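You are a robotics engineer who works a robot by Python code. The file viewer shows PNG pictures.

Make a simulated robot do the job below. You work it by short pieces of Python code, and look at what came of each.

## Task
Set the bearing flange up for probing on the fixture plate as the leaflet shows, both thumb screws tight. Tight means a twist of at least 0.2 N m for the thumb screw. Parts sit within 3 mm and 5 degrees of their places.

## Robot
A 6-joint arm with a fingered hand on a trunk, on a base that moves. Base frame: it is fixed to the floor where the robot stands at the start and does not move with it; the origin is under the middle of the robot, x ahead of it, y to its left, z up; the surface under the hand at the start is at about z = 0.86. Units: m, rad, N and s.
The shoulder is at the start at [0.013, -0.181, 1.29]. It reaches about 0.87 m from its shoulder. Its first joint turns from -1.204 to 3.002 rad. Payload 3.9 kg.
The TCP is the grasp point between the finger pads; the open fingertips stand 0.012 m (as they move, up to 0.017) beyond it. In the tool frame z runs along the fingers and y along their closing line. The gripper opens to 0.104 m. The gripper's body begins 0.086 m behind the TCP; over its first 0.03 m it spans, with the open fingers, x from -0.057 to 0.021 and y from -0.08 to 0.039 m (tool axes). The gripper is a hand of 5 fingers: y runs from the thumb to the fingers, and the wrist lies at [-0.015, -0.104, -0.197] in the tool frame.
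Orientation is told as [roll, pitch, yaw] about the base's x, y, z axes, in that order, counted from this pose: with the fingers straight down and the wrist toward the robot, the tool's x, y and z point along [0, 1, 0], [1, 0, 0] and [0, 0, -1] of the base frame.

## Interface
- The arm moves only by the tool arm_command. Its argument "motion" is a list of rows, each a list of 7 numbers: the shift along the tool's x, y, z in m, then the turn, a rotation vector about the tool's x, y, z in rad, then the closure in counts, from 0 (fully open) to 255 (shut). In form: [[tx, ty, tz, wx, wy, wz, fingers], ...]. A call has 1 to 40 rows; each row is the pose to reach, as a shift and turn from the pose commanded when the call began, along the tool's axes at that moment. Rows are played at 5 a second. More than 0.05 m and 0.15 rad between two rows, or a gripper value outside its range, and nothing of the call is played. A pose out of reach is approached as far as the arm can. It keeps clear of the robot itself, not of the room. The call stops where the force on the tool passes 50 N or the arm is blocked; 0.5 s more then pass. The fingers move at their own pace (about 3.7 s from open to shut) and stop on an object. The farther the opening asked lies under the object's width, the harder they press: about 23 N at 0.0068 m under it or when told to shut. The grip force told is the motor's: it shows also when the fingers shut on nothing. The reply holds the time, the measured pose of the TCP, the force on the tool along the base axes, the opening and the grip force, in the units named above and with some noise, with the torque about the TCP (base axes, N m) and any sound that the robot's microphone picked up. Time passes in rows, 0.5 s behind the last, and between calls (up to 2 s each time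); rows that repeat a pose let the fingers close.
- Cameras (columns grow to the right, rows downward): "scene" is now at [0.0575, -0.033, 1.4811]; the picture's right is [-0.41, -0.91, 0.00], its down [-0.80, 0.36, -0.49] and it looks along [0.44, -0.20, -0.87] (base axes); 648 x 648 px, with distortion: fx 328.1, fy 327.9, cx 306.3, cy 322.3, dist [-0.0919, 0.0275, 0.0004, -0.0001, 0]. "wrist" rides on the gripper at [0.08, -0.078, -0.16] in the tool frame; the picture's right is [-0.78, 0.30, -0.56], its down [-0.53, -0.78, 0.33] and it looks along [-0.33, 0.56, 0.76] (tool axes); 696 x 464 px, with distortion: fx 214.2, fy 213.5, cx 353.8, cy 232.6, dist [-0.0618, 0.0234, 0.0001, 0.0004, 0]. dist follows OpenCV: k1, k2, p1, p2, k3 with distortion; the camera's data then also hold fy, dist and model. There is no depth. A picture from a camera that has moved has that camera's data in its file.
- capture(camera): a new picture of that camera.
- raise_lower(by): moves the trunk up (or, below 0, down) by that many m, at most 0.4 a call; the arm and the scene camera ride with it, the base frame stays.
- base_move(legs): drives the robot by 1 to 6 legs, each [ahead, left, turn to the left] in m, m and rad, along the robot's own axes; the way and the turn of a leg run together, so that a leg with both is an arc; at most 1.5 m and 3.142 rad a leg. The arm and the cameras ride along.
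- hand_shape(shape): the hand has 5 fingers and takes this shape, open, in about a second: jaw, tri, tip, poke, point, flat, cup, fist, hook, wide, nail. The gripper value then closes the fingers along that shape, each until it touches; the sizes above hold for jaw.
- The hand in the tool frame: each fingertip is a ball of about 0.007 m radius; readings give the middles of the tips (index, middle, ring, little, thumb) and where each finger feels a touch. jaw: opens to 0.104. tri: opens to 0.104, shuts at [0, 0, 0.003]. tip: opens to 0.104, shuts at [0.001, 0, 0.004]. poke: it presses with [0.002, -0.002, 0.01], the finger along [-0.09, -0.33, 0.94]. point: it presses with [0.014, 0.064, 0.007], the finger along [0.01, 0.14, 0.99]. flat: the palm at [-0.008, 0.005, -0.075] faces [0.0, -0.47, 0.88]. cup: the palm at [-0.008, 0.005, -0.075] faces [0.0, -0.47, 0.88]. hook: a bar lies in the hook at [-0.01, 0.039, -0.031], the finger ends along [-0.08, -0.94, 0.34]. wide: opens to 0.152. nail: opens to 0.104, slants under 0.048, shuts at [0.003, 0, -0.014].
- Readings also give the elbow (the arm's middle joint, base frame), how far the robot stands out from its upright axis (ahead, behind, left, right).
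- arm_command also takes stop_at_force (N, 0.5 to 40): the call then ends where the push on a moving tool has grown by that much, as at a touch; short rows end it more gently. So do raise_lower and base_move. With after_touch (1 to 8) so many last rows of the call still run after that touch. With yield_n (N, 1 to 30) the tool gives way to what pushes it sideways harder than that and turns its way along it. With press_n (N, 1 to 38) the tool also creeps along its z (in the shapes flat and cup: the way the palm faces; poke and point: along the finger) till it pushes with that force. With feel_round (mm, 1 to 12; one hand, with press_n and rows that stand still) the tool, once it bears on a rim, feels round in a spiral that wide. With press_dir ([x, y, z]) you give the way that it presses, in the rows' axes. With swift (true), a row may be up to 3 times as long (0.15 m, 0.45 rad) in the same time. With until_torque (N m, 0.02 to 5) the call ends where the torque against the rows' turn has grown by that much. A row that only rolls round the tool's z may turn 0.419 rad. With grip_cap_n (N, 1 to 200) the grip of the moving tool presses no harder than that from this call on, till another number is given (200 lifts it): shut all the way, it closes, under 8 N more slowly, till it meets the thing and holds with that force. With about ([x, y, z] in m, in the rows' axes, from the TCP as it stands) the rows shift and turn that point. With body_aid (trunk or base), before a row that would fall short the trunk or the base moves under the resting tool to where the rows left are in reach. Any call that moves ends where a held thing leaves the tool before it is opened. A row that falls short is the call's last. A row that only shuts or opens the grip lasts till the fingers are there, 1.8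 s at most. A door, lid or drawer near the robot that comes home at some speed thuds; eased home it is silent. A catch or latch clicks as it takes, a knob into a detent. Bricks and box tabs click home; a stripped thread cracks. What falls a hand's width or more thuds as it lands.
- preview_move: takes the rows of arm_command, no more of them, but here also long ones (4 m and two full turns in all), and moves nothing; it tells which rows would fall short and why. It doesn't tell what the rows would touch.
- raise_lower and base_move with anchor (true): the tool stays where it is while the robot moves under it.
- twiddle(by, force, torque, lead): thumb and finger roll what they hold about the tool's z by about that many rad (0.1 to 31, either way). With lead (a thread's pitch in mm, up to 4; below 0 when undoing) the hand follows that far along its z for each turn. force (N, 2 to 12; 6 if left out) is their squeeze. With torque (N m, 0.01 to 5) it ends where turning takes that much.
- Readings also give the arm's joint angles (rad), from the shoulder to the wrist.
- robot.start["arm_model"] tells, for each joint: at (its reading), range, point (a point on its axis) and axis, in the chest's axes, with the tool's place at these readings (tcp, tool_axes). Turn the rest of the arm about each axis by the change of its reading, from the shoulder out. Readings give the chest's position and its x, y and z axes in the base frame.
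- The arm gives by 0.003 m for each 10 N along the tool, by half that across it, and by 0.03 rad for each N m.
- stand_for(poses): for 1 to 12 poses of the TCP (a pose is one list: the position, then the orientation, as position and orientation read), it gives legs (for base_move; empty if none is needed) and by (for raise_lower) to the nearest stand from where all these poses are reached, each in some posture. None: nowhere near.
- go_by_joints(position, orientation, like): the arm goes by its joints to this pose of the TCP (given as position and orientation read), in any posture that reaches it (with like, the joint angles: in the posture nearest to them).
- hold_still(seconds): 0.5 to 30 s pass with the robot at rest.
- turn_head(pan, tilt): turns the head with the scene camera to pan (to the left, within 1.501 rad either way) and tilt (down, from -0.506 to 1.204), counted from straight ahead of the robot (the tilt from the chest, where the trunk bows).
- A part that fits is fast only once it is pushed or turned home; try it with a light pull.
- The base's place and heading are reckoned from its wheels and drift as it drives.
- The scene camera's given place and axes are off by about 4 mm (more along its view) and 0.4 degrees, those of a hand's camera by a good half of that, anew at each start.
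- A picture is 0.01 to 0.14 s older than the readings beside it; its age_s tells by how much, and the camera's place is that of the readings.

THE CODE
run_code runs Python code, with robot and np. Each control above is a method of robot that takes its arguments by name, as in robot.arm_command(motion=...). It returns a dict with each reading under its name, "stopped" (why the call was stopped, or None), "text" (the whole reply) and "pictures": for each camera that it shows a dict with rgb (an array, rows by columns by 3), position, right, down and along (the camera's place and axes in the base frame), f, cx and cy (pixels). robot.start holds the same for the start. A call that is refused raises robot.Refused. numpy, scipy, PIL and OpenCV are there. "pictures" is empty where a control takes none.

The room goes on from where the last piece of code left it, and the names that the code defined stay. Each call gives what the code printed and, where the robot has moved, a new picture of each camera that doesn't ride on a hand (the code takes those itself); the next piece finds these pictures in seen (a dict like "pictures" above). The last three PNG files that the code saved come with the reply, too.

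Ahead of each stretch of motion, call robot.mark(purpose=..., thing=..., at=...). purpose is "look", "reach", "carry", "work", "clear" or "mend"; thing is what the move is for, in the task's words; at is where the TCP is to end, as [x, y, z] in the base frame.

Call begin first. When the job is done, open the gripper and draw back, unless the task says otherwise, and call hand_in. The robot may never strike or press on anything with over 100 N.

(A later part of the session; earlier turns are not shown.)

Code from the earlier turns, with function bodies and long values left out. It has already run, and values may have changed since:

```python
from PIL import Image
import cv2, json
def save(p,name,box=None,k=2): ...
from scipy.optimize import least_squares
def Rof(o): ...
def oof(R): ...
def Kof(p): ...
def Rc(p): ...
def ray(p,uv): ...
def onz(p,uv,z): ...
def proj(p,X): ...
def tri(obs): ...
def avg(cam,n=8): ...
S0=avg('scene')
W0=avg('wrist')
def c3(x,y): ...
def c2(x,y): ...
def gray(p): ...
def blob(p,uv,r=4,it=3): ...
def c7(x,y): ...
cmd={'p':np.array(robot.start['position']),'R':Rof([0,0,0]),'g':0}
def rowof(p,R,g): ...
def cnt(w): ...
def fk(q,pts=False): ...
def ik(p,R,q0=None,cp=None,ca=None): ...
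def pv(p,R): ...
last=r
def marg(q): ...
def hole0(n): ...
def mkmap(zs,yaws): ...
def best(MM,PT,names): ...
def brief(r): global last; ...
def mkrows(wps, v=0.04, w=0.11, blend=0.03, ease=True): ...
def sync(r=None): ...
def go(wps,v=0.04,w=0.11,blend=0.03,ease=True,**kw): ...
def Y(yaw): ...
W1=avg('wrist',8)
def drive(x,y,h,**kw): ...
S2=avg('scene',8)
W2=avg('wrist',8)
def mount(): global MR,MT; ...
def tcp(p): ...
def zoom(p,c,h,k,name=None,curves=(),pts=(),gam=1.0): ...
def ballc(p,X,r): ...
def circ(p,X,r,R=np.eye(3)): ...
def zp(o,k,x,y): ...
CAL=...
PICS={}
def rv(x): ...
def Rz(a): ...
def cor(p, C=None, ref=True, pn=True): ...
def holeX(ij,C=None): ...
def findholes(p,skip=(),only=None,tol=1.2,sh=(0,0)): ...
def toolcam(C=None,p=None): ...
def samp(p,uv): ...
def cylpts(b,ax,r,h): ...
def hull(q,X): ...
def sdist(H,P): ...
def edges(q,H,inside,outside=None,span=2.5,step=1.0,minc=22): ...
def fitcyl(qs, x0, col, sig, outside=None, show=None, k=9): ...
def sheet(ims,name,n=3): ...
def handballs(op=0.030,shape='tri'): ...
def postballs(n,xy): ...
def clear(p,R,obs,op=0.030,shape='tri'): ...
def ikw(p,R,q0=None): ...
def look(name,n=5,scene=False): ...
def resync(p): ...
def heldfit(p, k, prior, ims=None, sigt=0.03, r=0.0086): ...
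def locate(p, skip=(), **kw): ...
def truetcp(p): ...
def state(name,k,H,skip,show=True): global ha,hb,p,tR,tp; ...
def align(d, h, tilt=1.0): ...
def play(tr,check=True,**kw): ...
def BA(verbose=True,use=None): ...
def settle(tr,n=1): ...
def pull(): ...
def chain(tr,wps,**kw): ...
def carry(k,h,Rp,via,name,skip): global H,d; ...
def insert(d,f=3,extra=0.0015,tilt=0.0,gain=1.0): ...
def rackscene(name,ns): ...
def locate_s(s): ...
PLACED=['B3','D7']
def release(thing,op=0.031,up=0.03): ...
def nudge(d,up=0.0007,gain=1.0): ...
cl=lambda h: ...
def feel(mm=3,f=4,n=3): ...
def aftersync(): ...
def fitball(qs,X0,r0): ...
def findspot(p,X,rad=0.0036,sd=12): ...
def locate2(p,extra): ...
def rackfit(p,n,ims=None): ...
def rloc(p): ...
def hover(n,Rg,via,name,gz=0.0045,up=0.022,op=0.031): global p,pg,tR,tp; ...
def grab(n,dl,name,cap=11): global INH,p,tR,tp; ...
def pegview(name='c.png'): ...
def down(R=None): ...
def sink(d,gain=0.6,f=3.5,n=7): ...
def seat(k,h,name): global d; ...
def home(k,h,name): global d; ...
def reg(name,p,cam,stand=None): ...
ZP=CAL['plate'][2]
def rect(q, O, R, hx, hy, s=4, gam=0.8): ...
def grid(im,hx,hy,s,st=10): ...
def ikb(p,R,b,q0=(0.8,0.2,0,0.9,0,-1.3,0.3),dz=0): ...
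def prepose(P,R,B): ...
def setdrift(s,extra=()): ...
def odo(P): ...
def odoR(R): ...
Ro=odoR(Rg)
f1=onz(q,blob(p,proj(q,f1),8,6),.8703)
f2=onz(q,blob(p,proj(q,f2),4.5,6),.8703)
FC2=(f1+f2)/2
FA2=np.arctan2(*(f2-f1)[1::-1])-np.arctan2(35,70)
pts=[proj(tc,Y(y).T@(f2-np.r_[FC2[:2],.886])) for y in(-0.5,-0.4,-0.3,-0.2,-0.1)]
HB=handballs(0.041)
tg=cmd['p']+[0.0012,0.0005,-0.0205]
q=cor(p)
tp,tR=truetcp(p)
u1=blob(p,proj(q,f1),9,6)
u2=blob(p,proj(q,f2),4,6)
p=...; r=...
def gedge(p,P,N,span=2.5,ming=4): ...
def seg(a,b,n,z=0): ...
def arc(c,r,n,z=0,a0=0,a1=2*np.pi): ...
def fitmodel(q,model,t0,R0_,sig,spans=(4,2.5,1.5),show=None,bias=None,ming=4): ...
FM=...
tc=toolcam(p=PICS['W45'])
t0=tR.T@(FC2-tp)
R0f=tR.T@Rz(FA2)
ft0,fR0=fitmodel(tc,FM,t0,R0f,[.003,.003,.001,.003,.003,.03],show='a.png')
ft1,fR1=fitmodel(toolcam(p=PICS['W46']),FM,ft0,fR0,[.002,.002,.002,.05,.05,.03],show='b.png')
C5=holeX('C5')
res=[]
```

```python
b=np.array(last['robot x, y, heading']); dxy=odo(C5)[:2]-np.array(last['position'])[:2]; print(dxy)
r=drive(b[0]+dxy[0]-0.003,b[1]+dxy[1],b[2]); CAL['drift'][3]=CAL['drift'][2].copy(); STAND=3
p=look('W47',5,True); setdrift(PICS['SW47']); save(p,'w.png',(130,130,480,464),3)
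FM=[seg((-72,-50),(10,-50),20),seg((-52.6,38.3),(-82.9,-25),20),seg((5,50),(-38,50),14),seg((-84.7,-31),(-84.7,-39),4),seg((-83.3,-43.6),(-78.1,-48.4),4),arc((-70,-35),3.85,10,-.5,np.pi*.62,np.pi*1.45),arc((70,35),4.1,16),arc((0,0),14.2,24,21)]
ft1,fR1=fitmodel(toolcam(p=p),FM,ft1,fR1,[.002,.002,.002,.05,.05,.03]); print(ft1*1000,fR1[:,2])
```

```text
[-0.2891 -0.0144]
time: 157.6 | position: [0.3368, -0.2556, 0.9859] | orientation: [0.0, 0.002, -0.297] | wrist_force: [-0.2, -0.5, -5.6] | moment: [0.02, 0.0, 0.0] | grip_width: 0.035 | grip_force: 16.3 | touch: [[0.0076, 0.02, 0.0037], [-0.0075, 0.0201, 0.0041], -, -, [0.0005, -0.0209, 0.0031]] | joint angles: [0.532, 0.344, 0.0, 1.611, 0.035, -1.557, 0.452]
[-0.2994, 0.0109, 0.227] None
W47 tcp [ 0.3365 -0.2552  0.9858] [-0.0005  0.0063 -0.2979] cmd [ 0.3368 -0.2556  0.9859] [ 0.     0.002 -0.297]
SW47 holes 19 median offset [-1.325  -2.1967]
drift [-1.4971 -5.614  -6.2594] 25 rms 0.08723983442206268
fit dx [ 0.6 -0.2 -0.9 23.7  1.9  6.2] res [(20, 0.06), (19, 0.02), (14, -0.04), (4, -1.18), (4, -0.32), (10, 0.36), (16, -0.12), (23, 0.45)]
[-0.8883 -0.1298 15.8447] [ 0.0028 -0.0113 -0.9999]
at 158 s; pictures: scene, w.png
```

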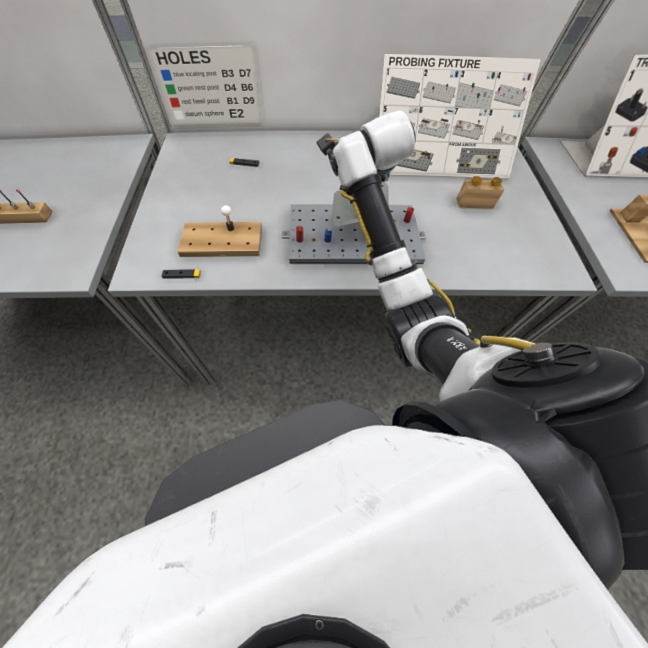

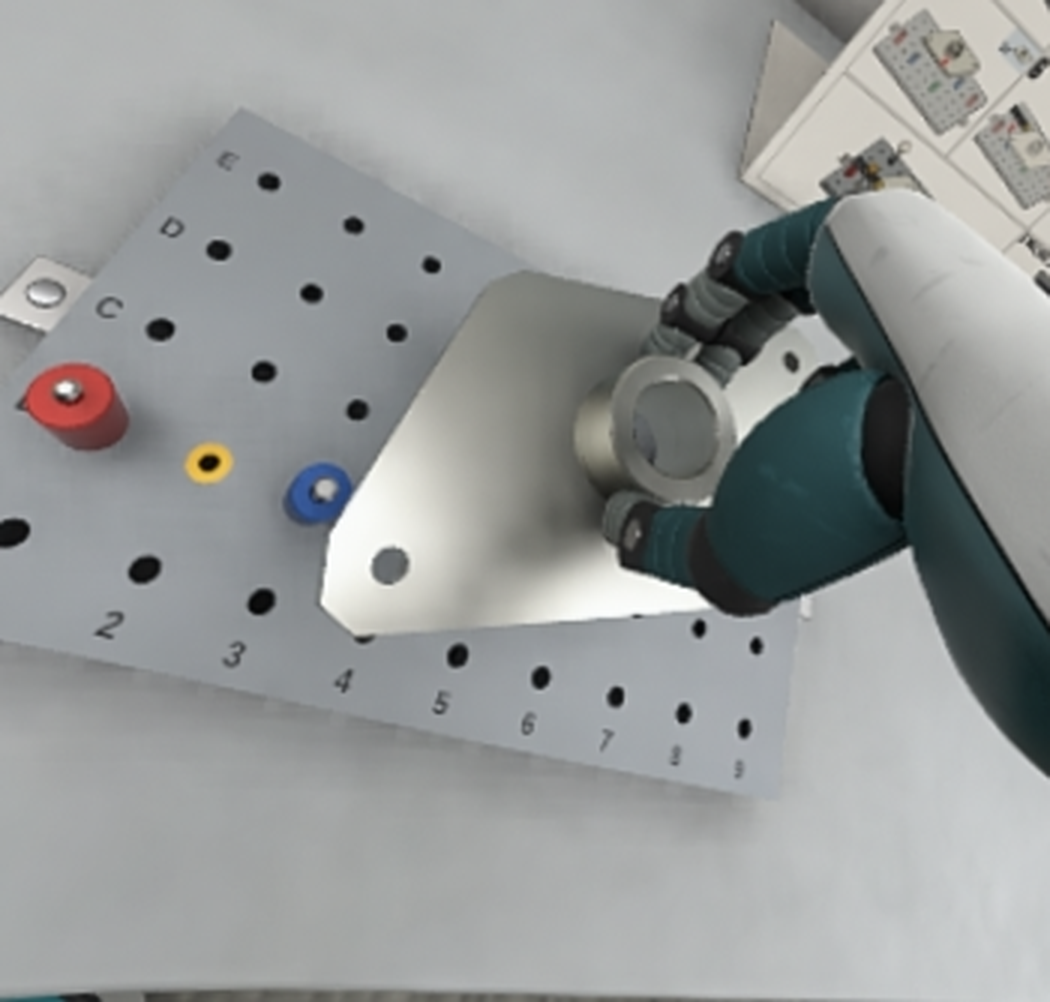

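```python
tp,tR=locate(p,skip=PLACED)
print('B3 pin top',tri([(cor(PICS['W41']),zp((80,60),2.5,624,856)),(cor(p),zp((130,130),3,326,488)),(cor(PICS['W13']),zp((260,220),6,427,336))]),holeX('B3'))
print('B1 pin top',tri([(cor(PICS['W41']),zp((80,60),2.5,444,831)),(cor(p),zp((130,130),3,67,388))]),holeX('B1'))
FM[5]=arc((-70,-35),4.1,24,0); FM[3]=seg((-83.9,-31),(-83.9,-39),4)
FRT=Rz(CAL['plate'][3]-np.pi/2); FZ=ZP+0.028+0.010
def fstate(name,show='a.png'):
    global p,tp,tR,ft1,fR1
    if name: p=look(name,5); tp,tR=locate(p,skip=PLACED)
    ft1,fR1=fitmodel(toolcam(p=p),FM,ft1,fR1,[.002,.002,.001,.03,.03,.03],show=show)
    c=tp+tR@ft1; R=tR@fR1; e=cv2.Rodrigues(R@FRT.T)[0].ravel()
    print('in hand',ft1*1000,'TCP err',(odo(tp)-cmd['p'])*1000,'\ncentre',(c-[*C5[:2],FZ])*1000,'rot',e*1000)
    for h,a in(('B3',[-.07,-.035,0]),('D7',[.07,.035,0])): print(h,(c+R@a-[*holeX(h)[:2],FZ])*1000)
    return c-[*C5[:2],FZ],e
def ftarget(dc,e,h,tilt=1.0):
    D=rv(-e*[tilt,tilt,1]); arm=tR@ft1
    return cmd['p']+arm-D@arm-dc+[0,0,h],D@cmd['R']
dc,e=fstate(None,None); P,R=ftarget(dc,e,0.0145)
r=play(mkrows([(P+[0,0,.022],R,None),(P+[0,0,.008],None,None)],v=.02,w=.08)+[(P+[0,0,z],R,255) for z in(.004,.0015,0)])
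dc,e=fstate('W48')
```

```text
W47 holes 19 median offset [-0.4403  0.3784]
pn [-0.0509 -0.3853  0.6562  0.4241 -1.5555 -0.291 ] err 0.06 0.11
B3 pin top (array([ 0.3145, -0.1831,  0.914 ]), [array([ 0.1024, -0.2917]), array([-0.2368,  0.2958]), array([ 0.1033, -0.0219])]) [ 0.3148 -0.1829  0.8786]
B1 pin top (array([ 0.3289, -0.1148,  0.9252]), [array([ 0.3124, -0.3331]), array([-0.4071,  0.1907])]) [ 0.329  -0.1144  0.8786]
fit dx [ 0.   0.   0.1 -3.1  1.1  0.5] res [(20, 0.01), (19, 0.04), (14, -0.06), (4, 0.22), (4, -0.25), (24, 0.21), (16, -0.11), (24, 0.69)]
in hand [-0.902  -0.1031 15.7038] TCP err [-0.0911  0.0843  0.5448] 
centre [-0.1424 -3.4342 54.1195] rot [ -3.8371  -1.5807 312.5862]
B3 [-22.4283 -13.2805  53.7962]
D7 [22.1435  6.4121 54.4429]
time: 159.8 | position: [0.337, -0.252, 0.9458] | orientation: [0.003, 0.005, -0.608] | wrist_force: [0.4, -0.4, -4.9] | moment: [0.0, 0.03, 0.0] | grip_width: 0.035 | grip_force: 15.8 | touch: [[0.0085, 0.02, 0.0042], [-0.0075, 0.0196, 0.0042], -, -, [-0.0008, -0.0214, 0.0029]] | joint angles: [0.529, 0.237, 0.0, 1.477, -0.223, -1.522, 0.723] | joints allow a turn about the tool's z of: [1.396, -2.094]
W48 tcp [ 0.3372 -0.252   0.9453] [ 0.0026  0.0066 -0.609 ] cmd [ 0.3372 -0.2524  0.9463] [ 0.0027  0.0051 -0.6096]
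W48 holes 18 median offset [-1.3562  0.0899]
pn [-0.2032 -0.8923  1.2945 -0.5077  0.3316  0.7895] err 0.04 0.49
fit dx [-0.1  0.   0.2 -3.9  4.7  1. ] res [(20, -0.1), (20, 0.04), (14, -0.11), (4, 0.28), (4, -0.13), (24, 0.15), (16, -0.19), (24, 0.18)]
in hand [-0.8081 -0.1289 15.5102] TCP err [-0.1268 -0.5204  0.3454] 
centre [ 0.0245 -0.5454 14.4952] rot [3.6355 2.3777 3.5685]
B3 [-0.245  -0.6178 14.8181]
D7 [ 0.294  -0.473  14.1722]
at 160 s; pictures: scene, a.png
```

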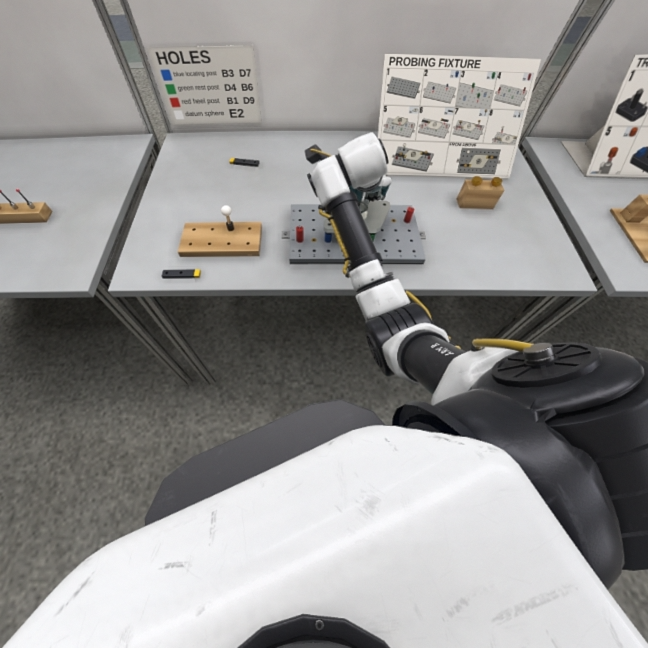

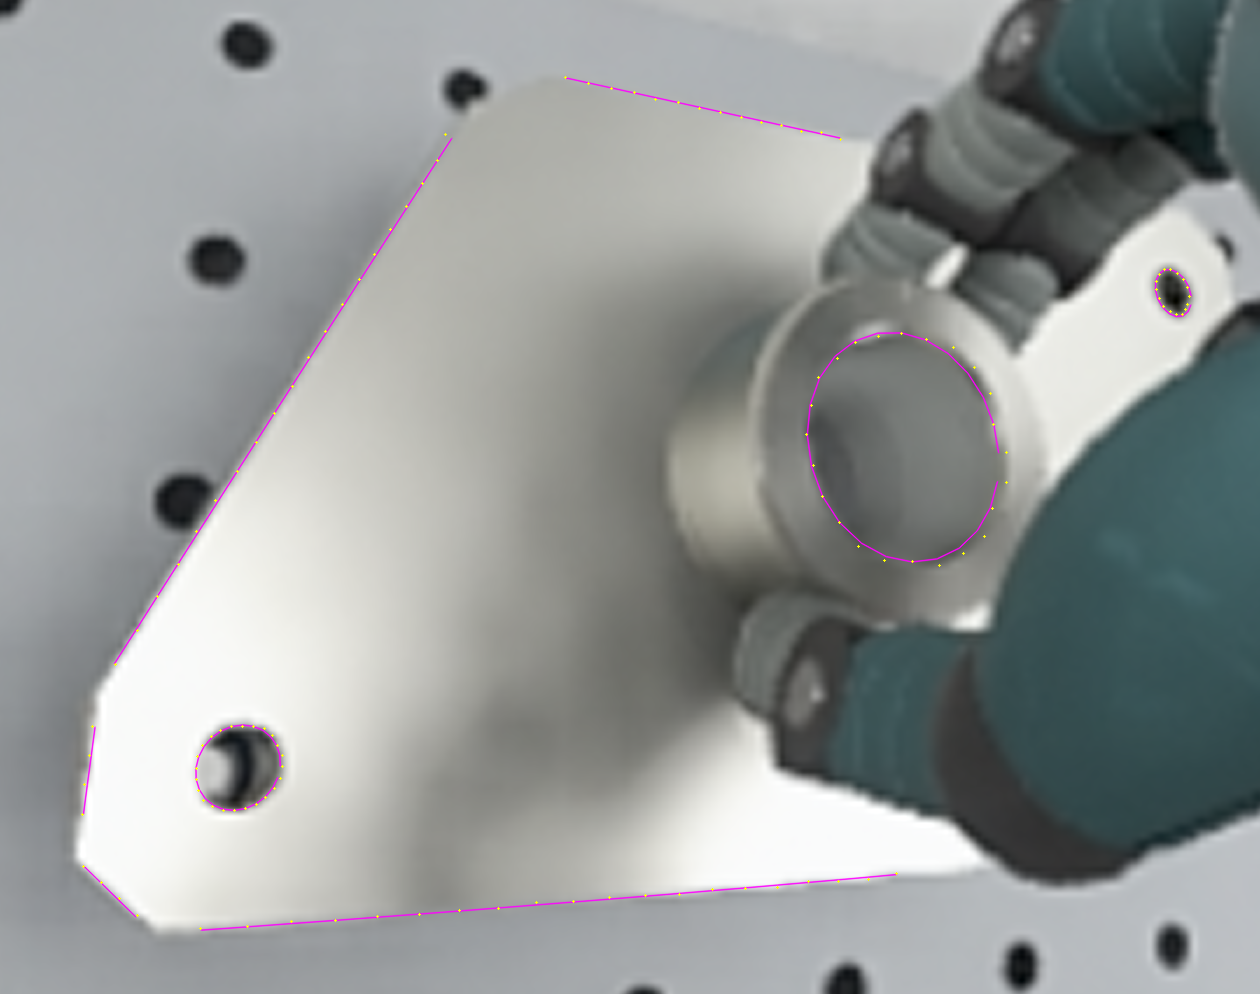

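```python
P,R=ftarget(dc+[.00025,.0002,0],e,dc[2],0)
r=play([(P-[0,0,z],R,255) for z in(.002,.004,.006,.0075,.009,.011,.013,.015,.0165)],stop_at_force=6)
dc,e=fstate('W49')
```

```text
time: 161.9 | position: [0.3371, -0.2514, 0.9387] | orientation: [0.0, 0.0, -0.615] | wrist_force: [1.3, 0.1, -1.4] | moment: [-0.07, -0.01, -0.02] | grip_width: 0.0357 | grip_force: 16.1 | touch: [[0.0078, 0.0198, 0.0048], [-0.0063, 0.0203, 0.0039], -, -, [0.0008, -0.0223, 0.003]] | joint angles: [0.52, 0.229, 0.0, 1.461, -0.241, -1.499, 0.738] | joints allow a turn about the tool's z of: [1.396, -2.094] | stopped in row 8: the force on the tool changed by as much as was asked; the commanded pose now lies on the row's line, as far along as the tool got
W49 tcp [ 0.3373 -0.251   0.9381] [ 0.001   0.0041 -0.6162] cmd [ 0.3369 -0.2521  0.9387] [ 0.0027  0.0051 -0.6131]
W49 holes 18 median offset [-0.9722  0.1801]
pn [-0.328  -0.4679  0.2907 -1.0627 -1.6325 -0.9446] err 0.07 1.72
fit dx [ -0.1  -0.2   0.8 -13.6 -61.5  13.4] res [(20, -0.02), (20, 0.05), (12, -0.14), (4, 0.24), (4, -0.14), (24, 0.02), (16, -0.13), (24, 0.25)]
in hand [-0.8169 -0.3494 14.7232] TCP err [ 0.2304  0.388  -0.1692] 
centre [-0.0237  0.7804  7.1857] rot [-57.0549  25.204    7.9993]
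B3 [-0.6758  0.5091  3.3915]
D7 [ 0.6284  1.0517 10.9799]
at 162 s; pictures: scene, a.png
```

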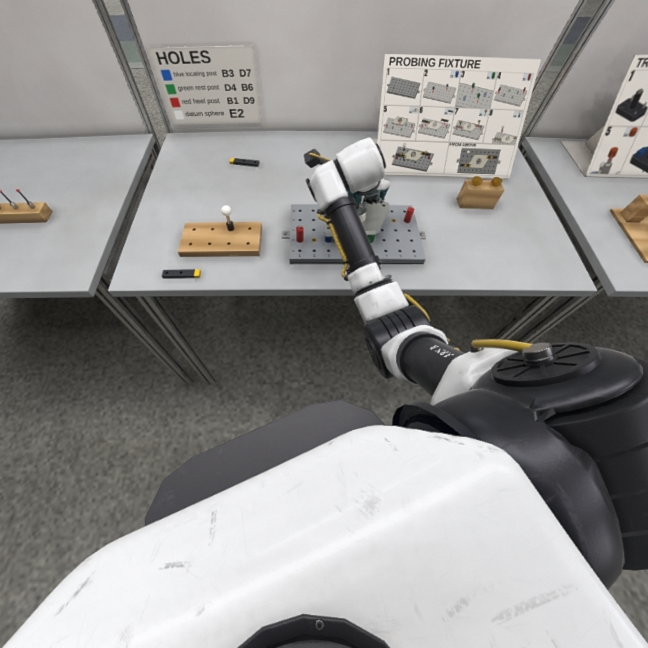

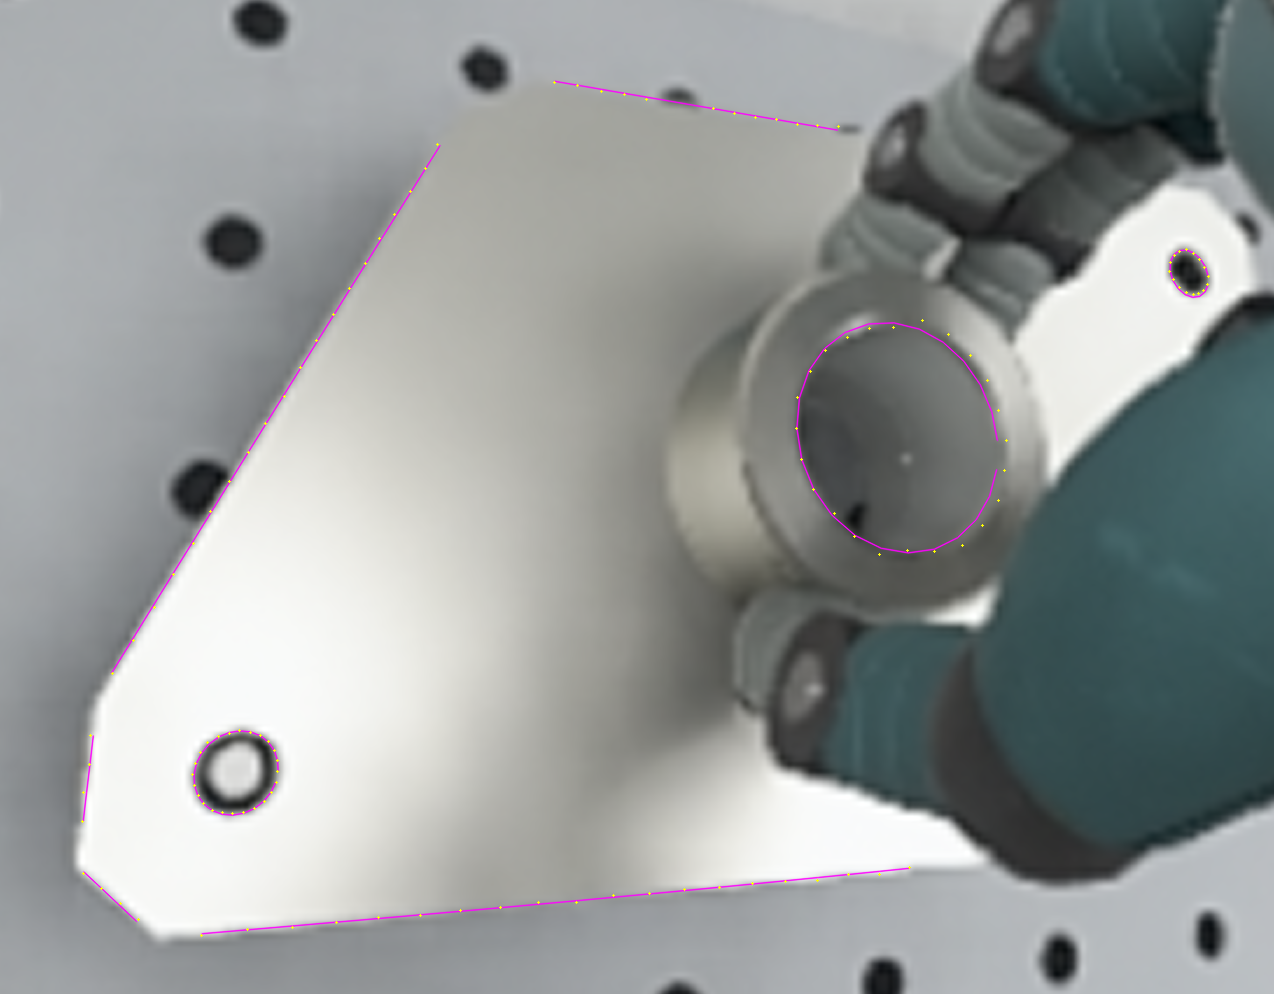

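```python
def locate(p,skip=(),**kw):
    CAL['pn'].pop(p['name'],None); findholes(p,skip,**kw); n0=np.zeros(6)
    for it in range(3):
        def f(n):
            C=dict(CAL); C['pn']={p['name']:n}
            return np.r_[(proj(cor(p,C),holeX(list(p['holes'])))-np.array(list(p['holes'].values()))).ravel()/0.1,n/([.003]*3+[.002]*3)]
        s=least_squares(f,n0,x_scale=1e-3,loss='soft_l1'); n0=s.x
        e=np.linalg.norm(s.fun[:-6].reshape(-1,2),axis=1)*.1
        if e.max()<0.25: break
        p['holes']={k:v for (k,v),ee in zip(p['holes'].items(),e) if ee<0.25}
    CAL['pn'][p['name']]=s.x
    print('pn',s.x*1000,'err',np.median(e).round(2),e.max().round(2)); return truetcp(p)
tp,tR=locate(p,skip=PLACED); dc,e=fstate(None,None)
piv=odo(holeX('B3')); piv[2]=cmd['p'][2]; p0=cmd['p'].copy(); R0c=cmd['R']
def sw(a,dy=0,dz=0): return (piv+Rz(a)@(p0-piv)+[0,dy,dz],Rz(a)@R0c,255)
r=play([sw(-.004,-.0003),sw(-.008,-.0006),sw(-.012,-.0007)])
dc,e=fstate('W50')
```

```text
W49 holes 18 median offset [-0.9722  0.1801]
pn [-0.3557 -0.4252  0.287  -1.2455 -1.7754 -0.8551] err 0.07 0.12
fit dx [-0.   0.   0.  -0.9 -0.4  0.1] res [(20, -0.03), (20, 0.05), (12, -0.13), (4, 0.24), (4, -0.15), (24, 0.02), (16, -0.13), (24, 0.29)]
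in hand [-0.8086 -0.3523 14.6932] TCP err [ 0.2346  0.4036 -0.1507] 
centre [-0.0148  0.8016  7.2341] rot [-57.4573  26.0045   8.1286]
B3 [-0.6783  0.5264  3.4261]
D7 [ 0.6487  1.0767 11.0421]
time: 163.3 | position: [0.3358, -0.253, 0.9396] | orientation: [0.007, 0.007, -0.624] | wrist_force: [0.0, -0.7, -5.0] | moment: [0.0, -0.03, 0.0] | grip_width: 0.0355 | grip_force: 16.2 | touch: [[0.008, 0.02, 0.0035], [-0.0063, 0.0199, 0.0039], -, -, [0.001, -0.0217, 0.0025]] | joint angles: [0.517, 0.234, 0.0, 1.468, -0.232, -1.51, 0.749] | joints allow a turn about the tool's z of: [1.396, -2.094]
W50 tcp [ 0.3346 -0.2527  0.9393] [ 0.006   0.0091 -0.6262] cmd [ 0.336  -0.253   0.9387] [ 0.0027  0.0051 -0.6251]
W50 holes 19 median offset [-0.1434  1.003 ]
pn [ 0.6272 -0.3138 -0.3979  0.4493 -1.9102 -0.0341] err 0.06 0.1
fit dx [-0.7  0.2 -0.2 14.2 63.5 -0.8] res [(20, -0.08), (20, 0.03), (14, -0.11), (4, 0.22), (4, -0.1), (24, 0.07), (16, -0.26), (24, 0.01)]
in hand [-0.1346 -0.4356 14.9787] TCP err [-0.4585  0.0856  0.2015] 
centre [-1.3004  0.2761  7.3042] rot [10.6356  0.428  -1.8354]
B3 [-1.1614  0.309   8.1174]
D7 [-1.4393  0.2433  6.4909]
at 163 s; pictures: scene, a.png
```

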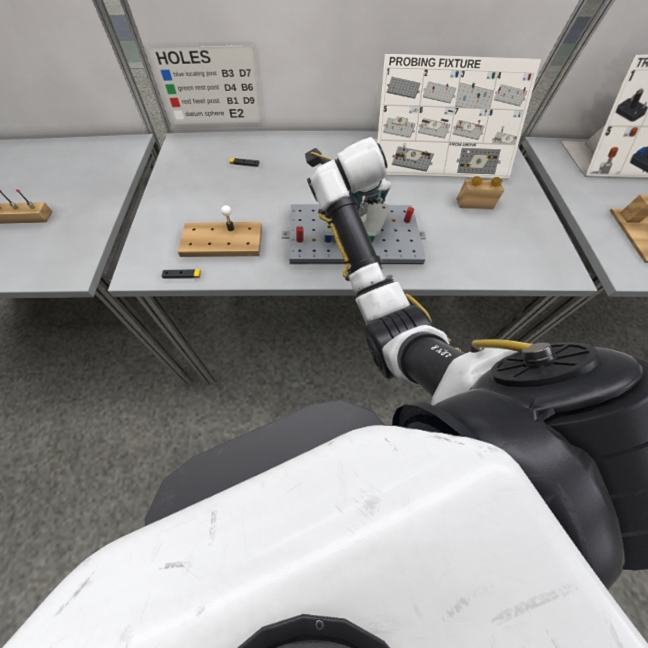

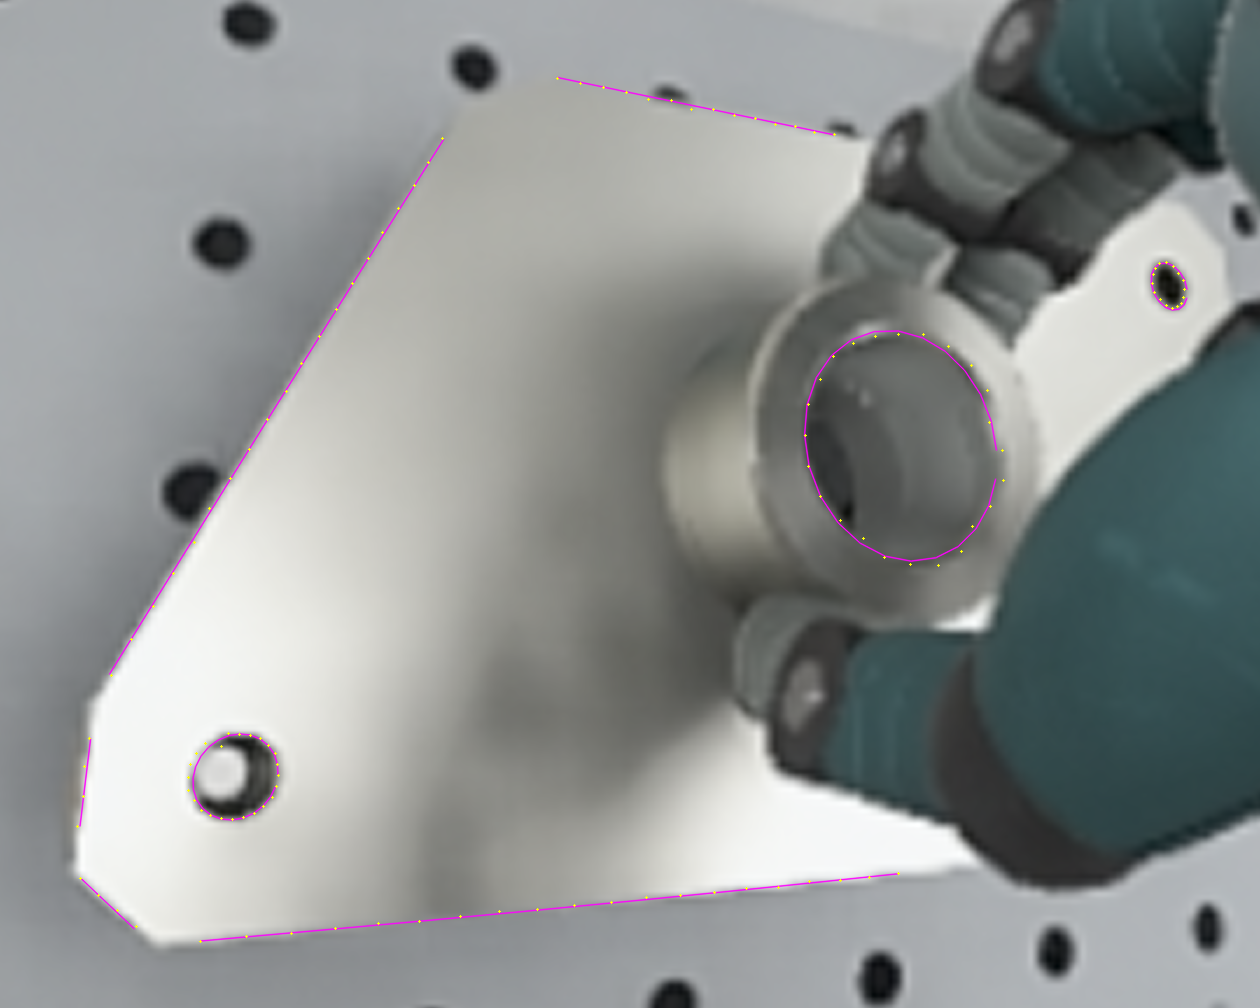

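```python
P=cmd['p']+[.0006,-.0001,0]; R=cmd['R']
r=play([(P-[0,0,z],R,255) for z in(.001,.0025,.0045,.0065,.0085,.0095)],stop_at_force=7)
dc,e=fstate('W51')
```

```text
time: 165.2 | position: [0.3364, -0.2534, 0.9341] | orientation: [0.008, 0.006, -0.624] | wrist_force: [1.5, 1.4, -1.3] | moment: [-0.04, -0.05, 0.06] | grip_width: 0.0358 | grip_force: 16.2 | touch: [[0.008, 0.0203, 0.0047], [-0.0068, 0.0203, 0.0047], -, -, [0.0012, -0.0224, 0.0036]] | joint angles: [0.515, 0.234, 0.0, 1.452, -0.232, -1.491, 0.752] | joints allow a turn about the tool's z of: [1.396, -2.094] | stopped in row 6: the force on the tool changed by as much as was asked; the commanded pose now lies on the row's line, as far along as the tool got
W51 tcp [ 0.3377 -0.2531  0.934 ] [ 0.0068  0.0067 -0.6225] cmd [ 0.3366 -0.2531  0.9341] [ 0.0027  0.0051 -0.6251]
W51 holes 18 median offset [ 0.0983 -0.9224]
pn [-0.7202  0.1181 -0.1228  0.2146 -0.4546 -2.1259] err 0.05 0.1
fit dx [ 0.2  0.1  0.4 -3.1 -4.7 -9.1] res [(20, -0.06), (20, 0.01), (14, -0.09), (4, 0.3), (4, -0.08), (24, 0.06), (13, -0.18), (24, -0.04)]
in hand [-0.2758 -0.2651 14.6193] TCP err [ 0.2455  0.0882 -0.1963] 
centre [ 0.0725 -0.0632  2.6629] rot [ 5.6572  3.4335 -9.2646]
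B3 [0.7749 0.1188 3.1592]
D7 [-0.6298 -0.2451  2.1667]
at 165 s; pictures: scene, a.png
```

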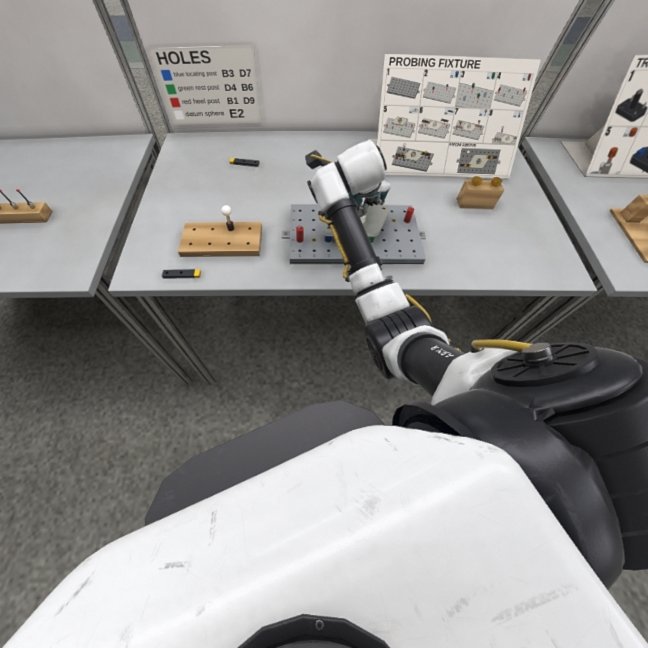

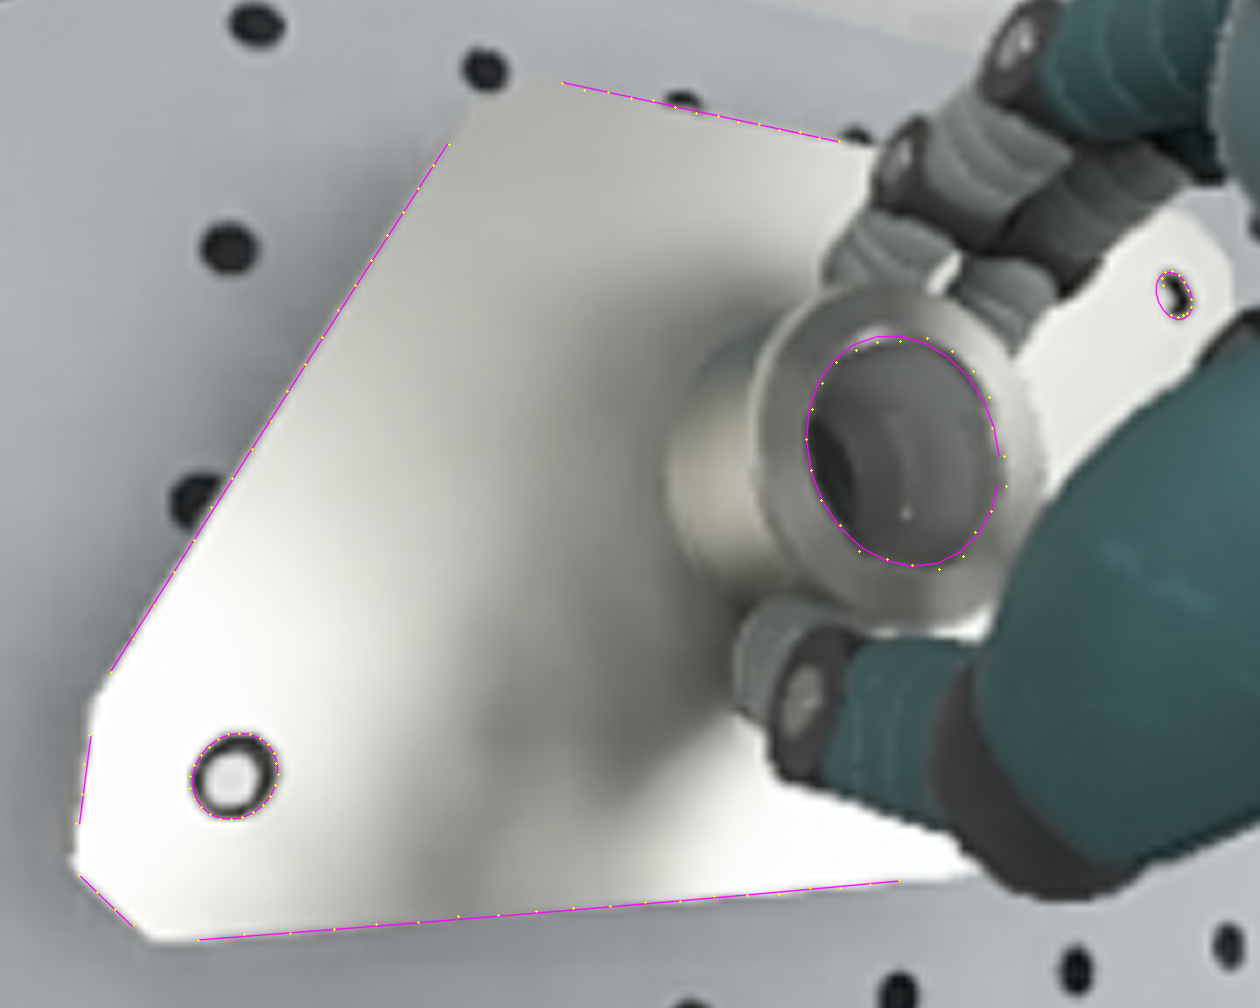

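```python
P=cmd['p'].copy(); R=Rz(.005)@cmd['R']
r=play([(P-[0,0,z],R,255) for z in(.0015,.003,.003)]); dc,e=fstate('W52',None)
if dc[2]<0.003:
    robot.mark(purpose='clear',thing='bearing flange',at=list(P+[0,0,.05])); g=cnt(0.058)
    r=play([(P,R,g)]+[(P+[0,0,z],R,g) for z in(.005,.018,.038,.05)])
    p=look('W53',5); tp,tR=locate(p,skip=PLACED)
    t,Rf=fitmodel(cor(p),FM[:7],np.r_[C5[:2],FZ+.002],FRT,[.003,.003,.003,.03,.03,.03],show='a.png'); print(t-[*C5[:2],ZP])
```

```text
time: 165.8 | position: [0.3362, -0.2531, 0.9339] | orientation: [0.009, 0.004, -0.625] | wrist_force: [0.4, -0.7, 1.2] | moment: [-0.05, -0.04, 0.02] | grip_width: 0.036 | grip_force: 15.9 | touch: [[0.0077, 0.0193, 0.0041], [-0.0066, 0.0199, 0.0036], -, -, [0.0011, -0.0218, 0.0032]] | joint angles: [0.513, 0.232, 0.0, 1.452, -0.236, -1.489, 0.754] | joints allow a turn about the tool's z of: [1.396, -2.094]
W52 tcp [ 0.3376 -0.253   0.9337] [ 0.0074  0.0047 -0.623 ] cmd [ 0.3366 -0.2531  0.9311] [ 0.0027  0.0051 -0.6201]
W52 holes 18 median offset [ 0.0997 -0.9885]
pn [-0.7987  0.0993 -0.0869  0.4193 -0.663  -2.2023] err 0.05 0.1
fit dx [ 0.1  0.1  0.2  0.2 -0.3  0.2] res [(20, -0.08), (20, -0.03), (14, -0.08), (4, 0.32), (4, -0.16), (24, 0.12), (13, -0.09), (24, 0.02)]
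in hand [-0.3676 -0.1459 14.3851] TCP err [0.0432 0.2818 2.528 ] 
centre [-0.0559 -0.0219  2.6193] rot [ 4.8115  1.228  -9.6161]
B3 [0.6724 0.1673 3.0079]
D7 [-0.7843 -0.2112  2.2306]
time: 167.9 | position: [0.3376, -0.2521, 0.9837] | orientation: [0.006, 0.008, -0.624] | wrist_force: [0.8, -0.3, -0.8] | moment: [0.0, -0.01, 0.08] | grip_width: 0.0579 | grip_force: 0.1 | joint angles: [0.586, 0.241, 0.0, 1.511, -0.225, -1.613, 0.707] | joints allow a turn about the tool's z of: [1.571, -2.269]
W53 tcp [ 0.338  -0.2515  0.9827] [ 0.0051  0.0086 -0.6263] cmd [ 0.3366 -0.2531  0.9841] [ 0.0027  0.0051 -0.6201]
W53 holes 18 median offset [-0.1756  0.3377]
pn [-0.2302 -0.4825  0.3807  1.2563 -1.8656  0.0312] err 0.05 0.13
fit dx [-0.1 -0.1  0.5 -5.5  1.9 -9.5] res [(20, 0.03), (20, -0.04), (14, -0.02), (4, 0.26), (4, -0.11), (23, 0.11), (13, -0.04)]
[-0.0001  0.0001  0.0405]
at 168 s; pictures: scene, a.png
```

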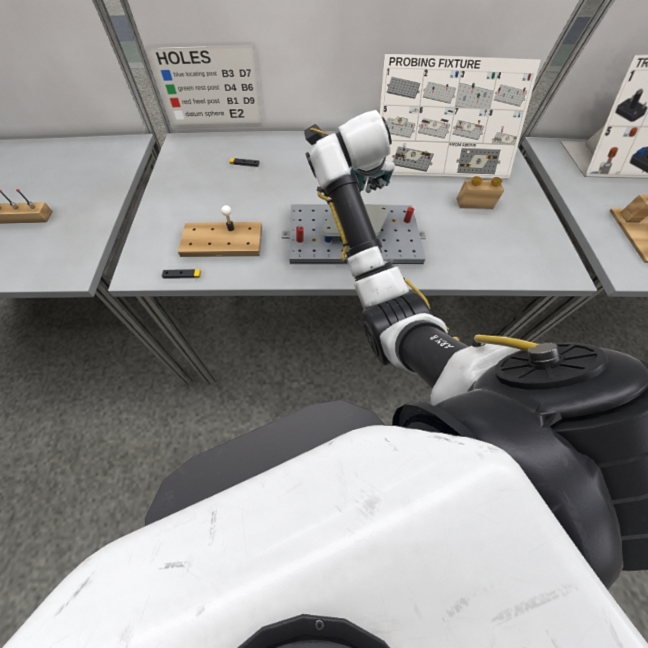

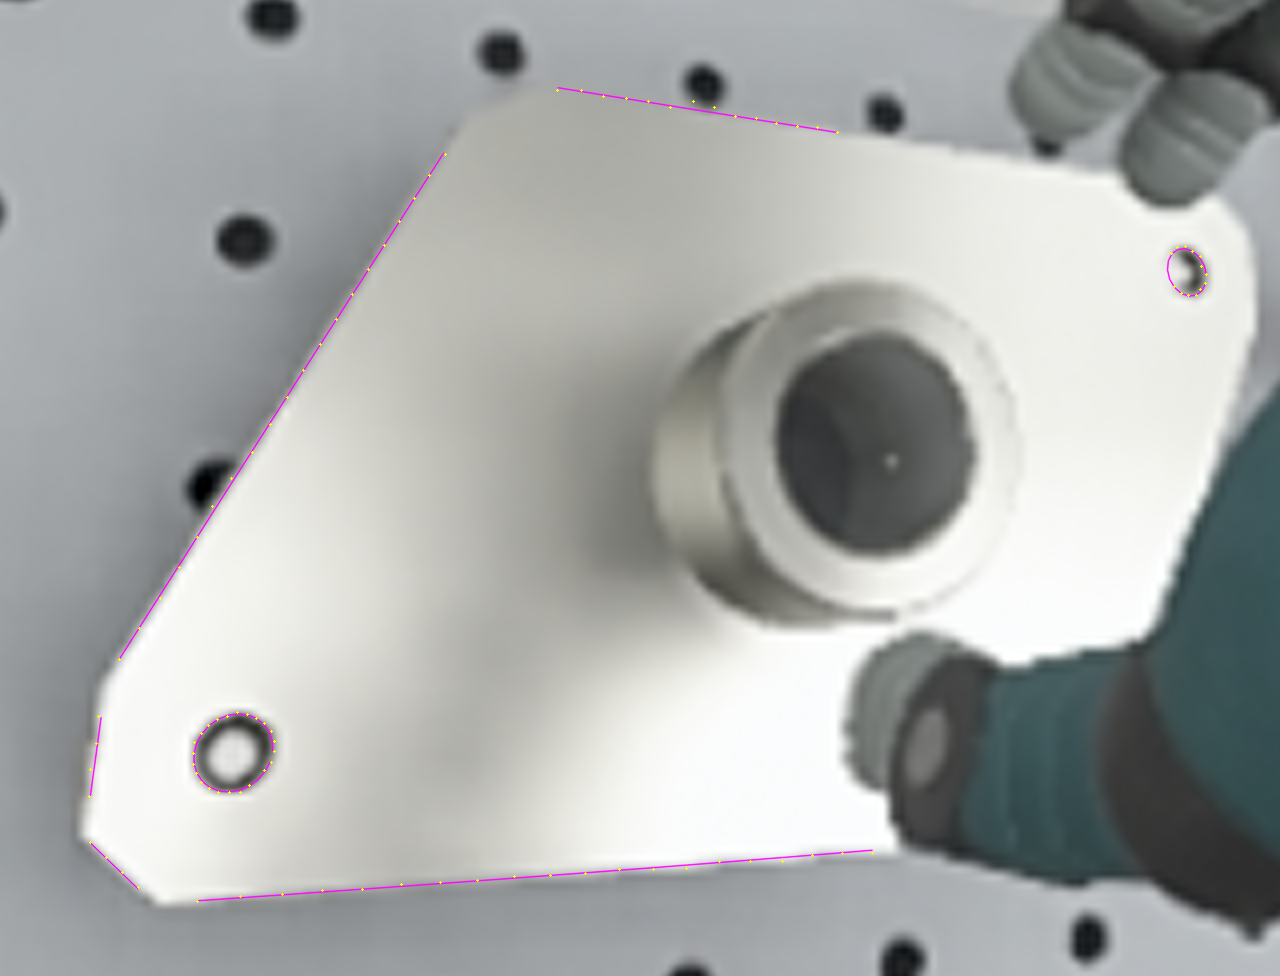

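```python
FZ=ZP+0.0402
zoom(PICS['SW43'],(510,205),(100,50),7,'c.png',gam=1.2)
ZS=0.869
obs={'n_heel':[(W2,c2(484,463)),(S0,c7(148,886)),(S2,zp((210,150),9,72,1100))],'n_mid':[(W2,c2(487,514)),(S0,c7(276,860)),(S2,zp((210,150),9,205,1098))],
     'f_heel':[(W1,c2(607,424)),(W0,c2(360,182)),(PICS['W41'],zp((80,60),2.5,455,105)),(PICS['W42'],c2(41,487))],'f_mid':[(W1,c2(601,386)),(W0,c2(332,146)),(PICS['W41'],zp((80,60),2.5,406,61))]}
SP={}
for k,v in obs.items(): SP[k],e=tri([(cor(a),b) for a,b in v]); print(k,SP[k],np.abs(e).max())
ims=[]
for s_,qs in(('n',[W2,PICS['SW42']]),('f',[W1,PICS['W41']])):
    dd=SP[s_+'_mid']-SP[s_+'_heel']; a=np.arctan2(dd[1],dd[0]); print(s_,a,np.linalg.norm(dd))
    for q in qs: ims.append(grid(rect(cor(q),np.r_[SP[s_+'_mid'][:2],ZS],Rz(a),60,25,6,gam=.55),60,25,6))
sheet(ims,'a.png',2)
```

```text
c.png origin 410 155 k 7
n_heel [0.3037 0.2158 0.8697] 0.13008220122827652
n_mid [0.2966 0.1814 0.8699] 0.1382951908673533
f_heel [ 0.6838 -0.0458  0.8683] 1.031874231516099
f_mid [ 0.6969 -0.0139  0.8691] 0.22663746722537326
n -1.7744512761746107 0.035171110608078475
f 1.1825074619323668 0.034497371483653866
at 168 s; pictures: c.png, a.png
```

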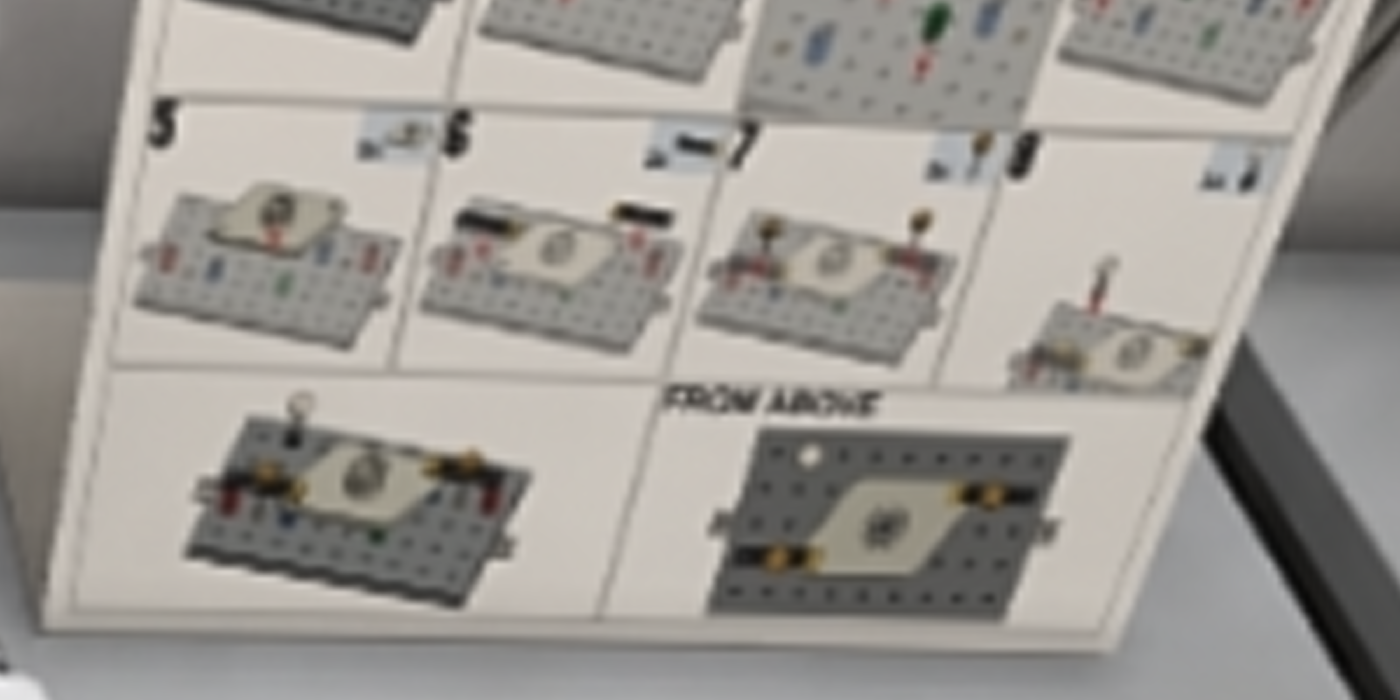

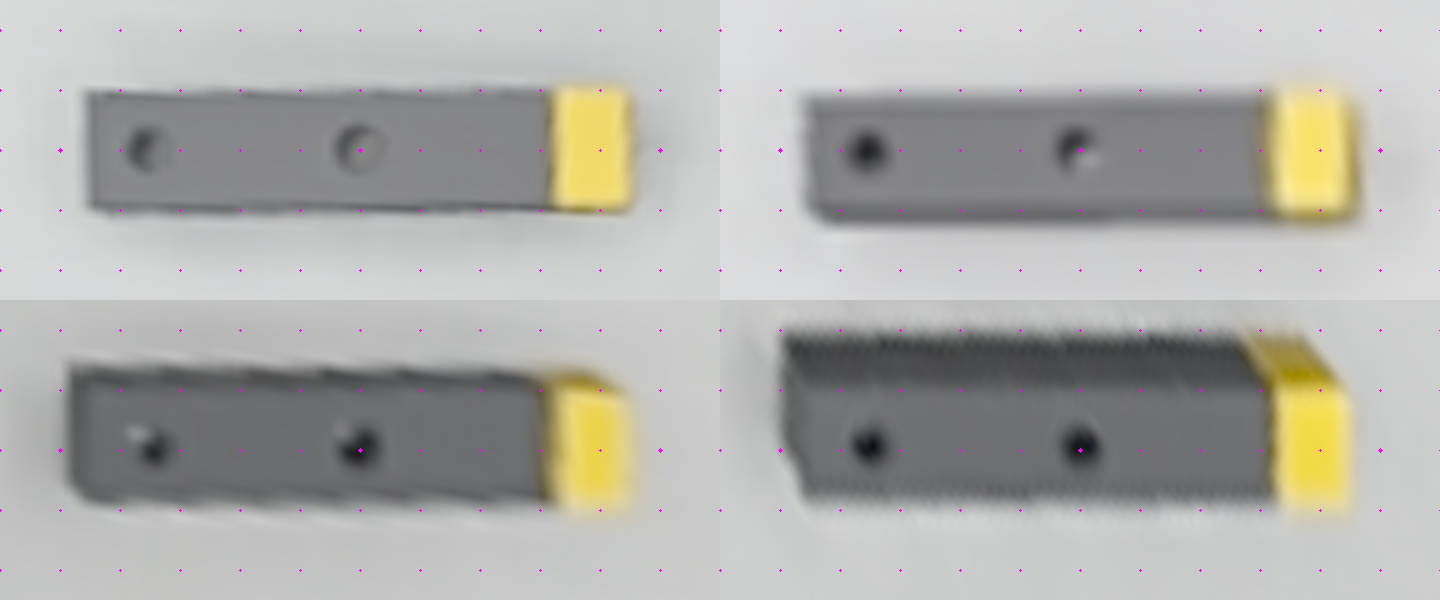

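```python
SC=SP['n_mid'].copy(); SA=-1.7745
Rg=Y(SA+np.pi/2); pg=np.r_[SC[:2],0.871]
robot.mark(purpose='reach',thing='clamp strap',at=list(odo(pg)))
B=np.array([-0.305,0.292,0.227]); P,R=prepose(odo(pg)+[0,0,0.09],odoR(Rg),B); print(P)
r=go([(cmd['p']+[-.008,.05,0],Y(-.5),None),(P,R,cnt(0.036))],v=0.035)
def newstand():
    global STAND
    CAL['drift'][STAND+1]=CAL['drift'][STAND].copy(); STAND+=1
r=drive(*B); newstand()
p=look('W54',5,True); setdrift(PICS['SW54']); save(p,'w.png',(130,130,480,464),3)
```

```text
[ 0.301  -0.0943  0.961 ]
time: 169.8 | position: [0.3006, -0.0939, 0.9591] | orientation: [-0.002, -0.003, -0.201] | wrist_force: [-0.2, -0.2, 0.1] | moment: [0.02, -0.02, 0.0] | grip_width: 0.033 | grip_force: 0.1 | joint angles: [0.487, -0.113, 0.0, 1.649, -0.37, -1.52, 0.353] | joints allow a turn about the tool's z of: [1.396, -2.094]
time: 172.2 | position: [0.2934, 0.1872, 0.9594] | orientation: [-0.002, -0.003, -0.199] | wrist_force: [1.2, -1.0, -0.9] | moment: [-0.01, 0.02, 0.0] | grip_width: 0.0362 | grip_force: 0.1 | joint angles: [0.489, -0.113, 0.0, 1.651, -0.368, -1.522, 0.353]
[-0.3041, 0.2879, 0.236] None
W54 tcp [0.293  0.1873 0.9592] [-0.0023 -0.0011 -0.1981] cmd [0.2934 0.1872 0.9594] [-0.002 -0.003 -0.199]
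SW54 holes 21 median offset [ 1.498  -0.3676]
drift [ -2.0148  -0.8568 -10.4152] 25 rms 0.3626707011503395
at 172 s; pictures: scene, w.png
```

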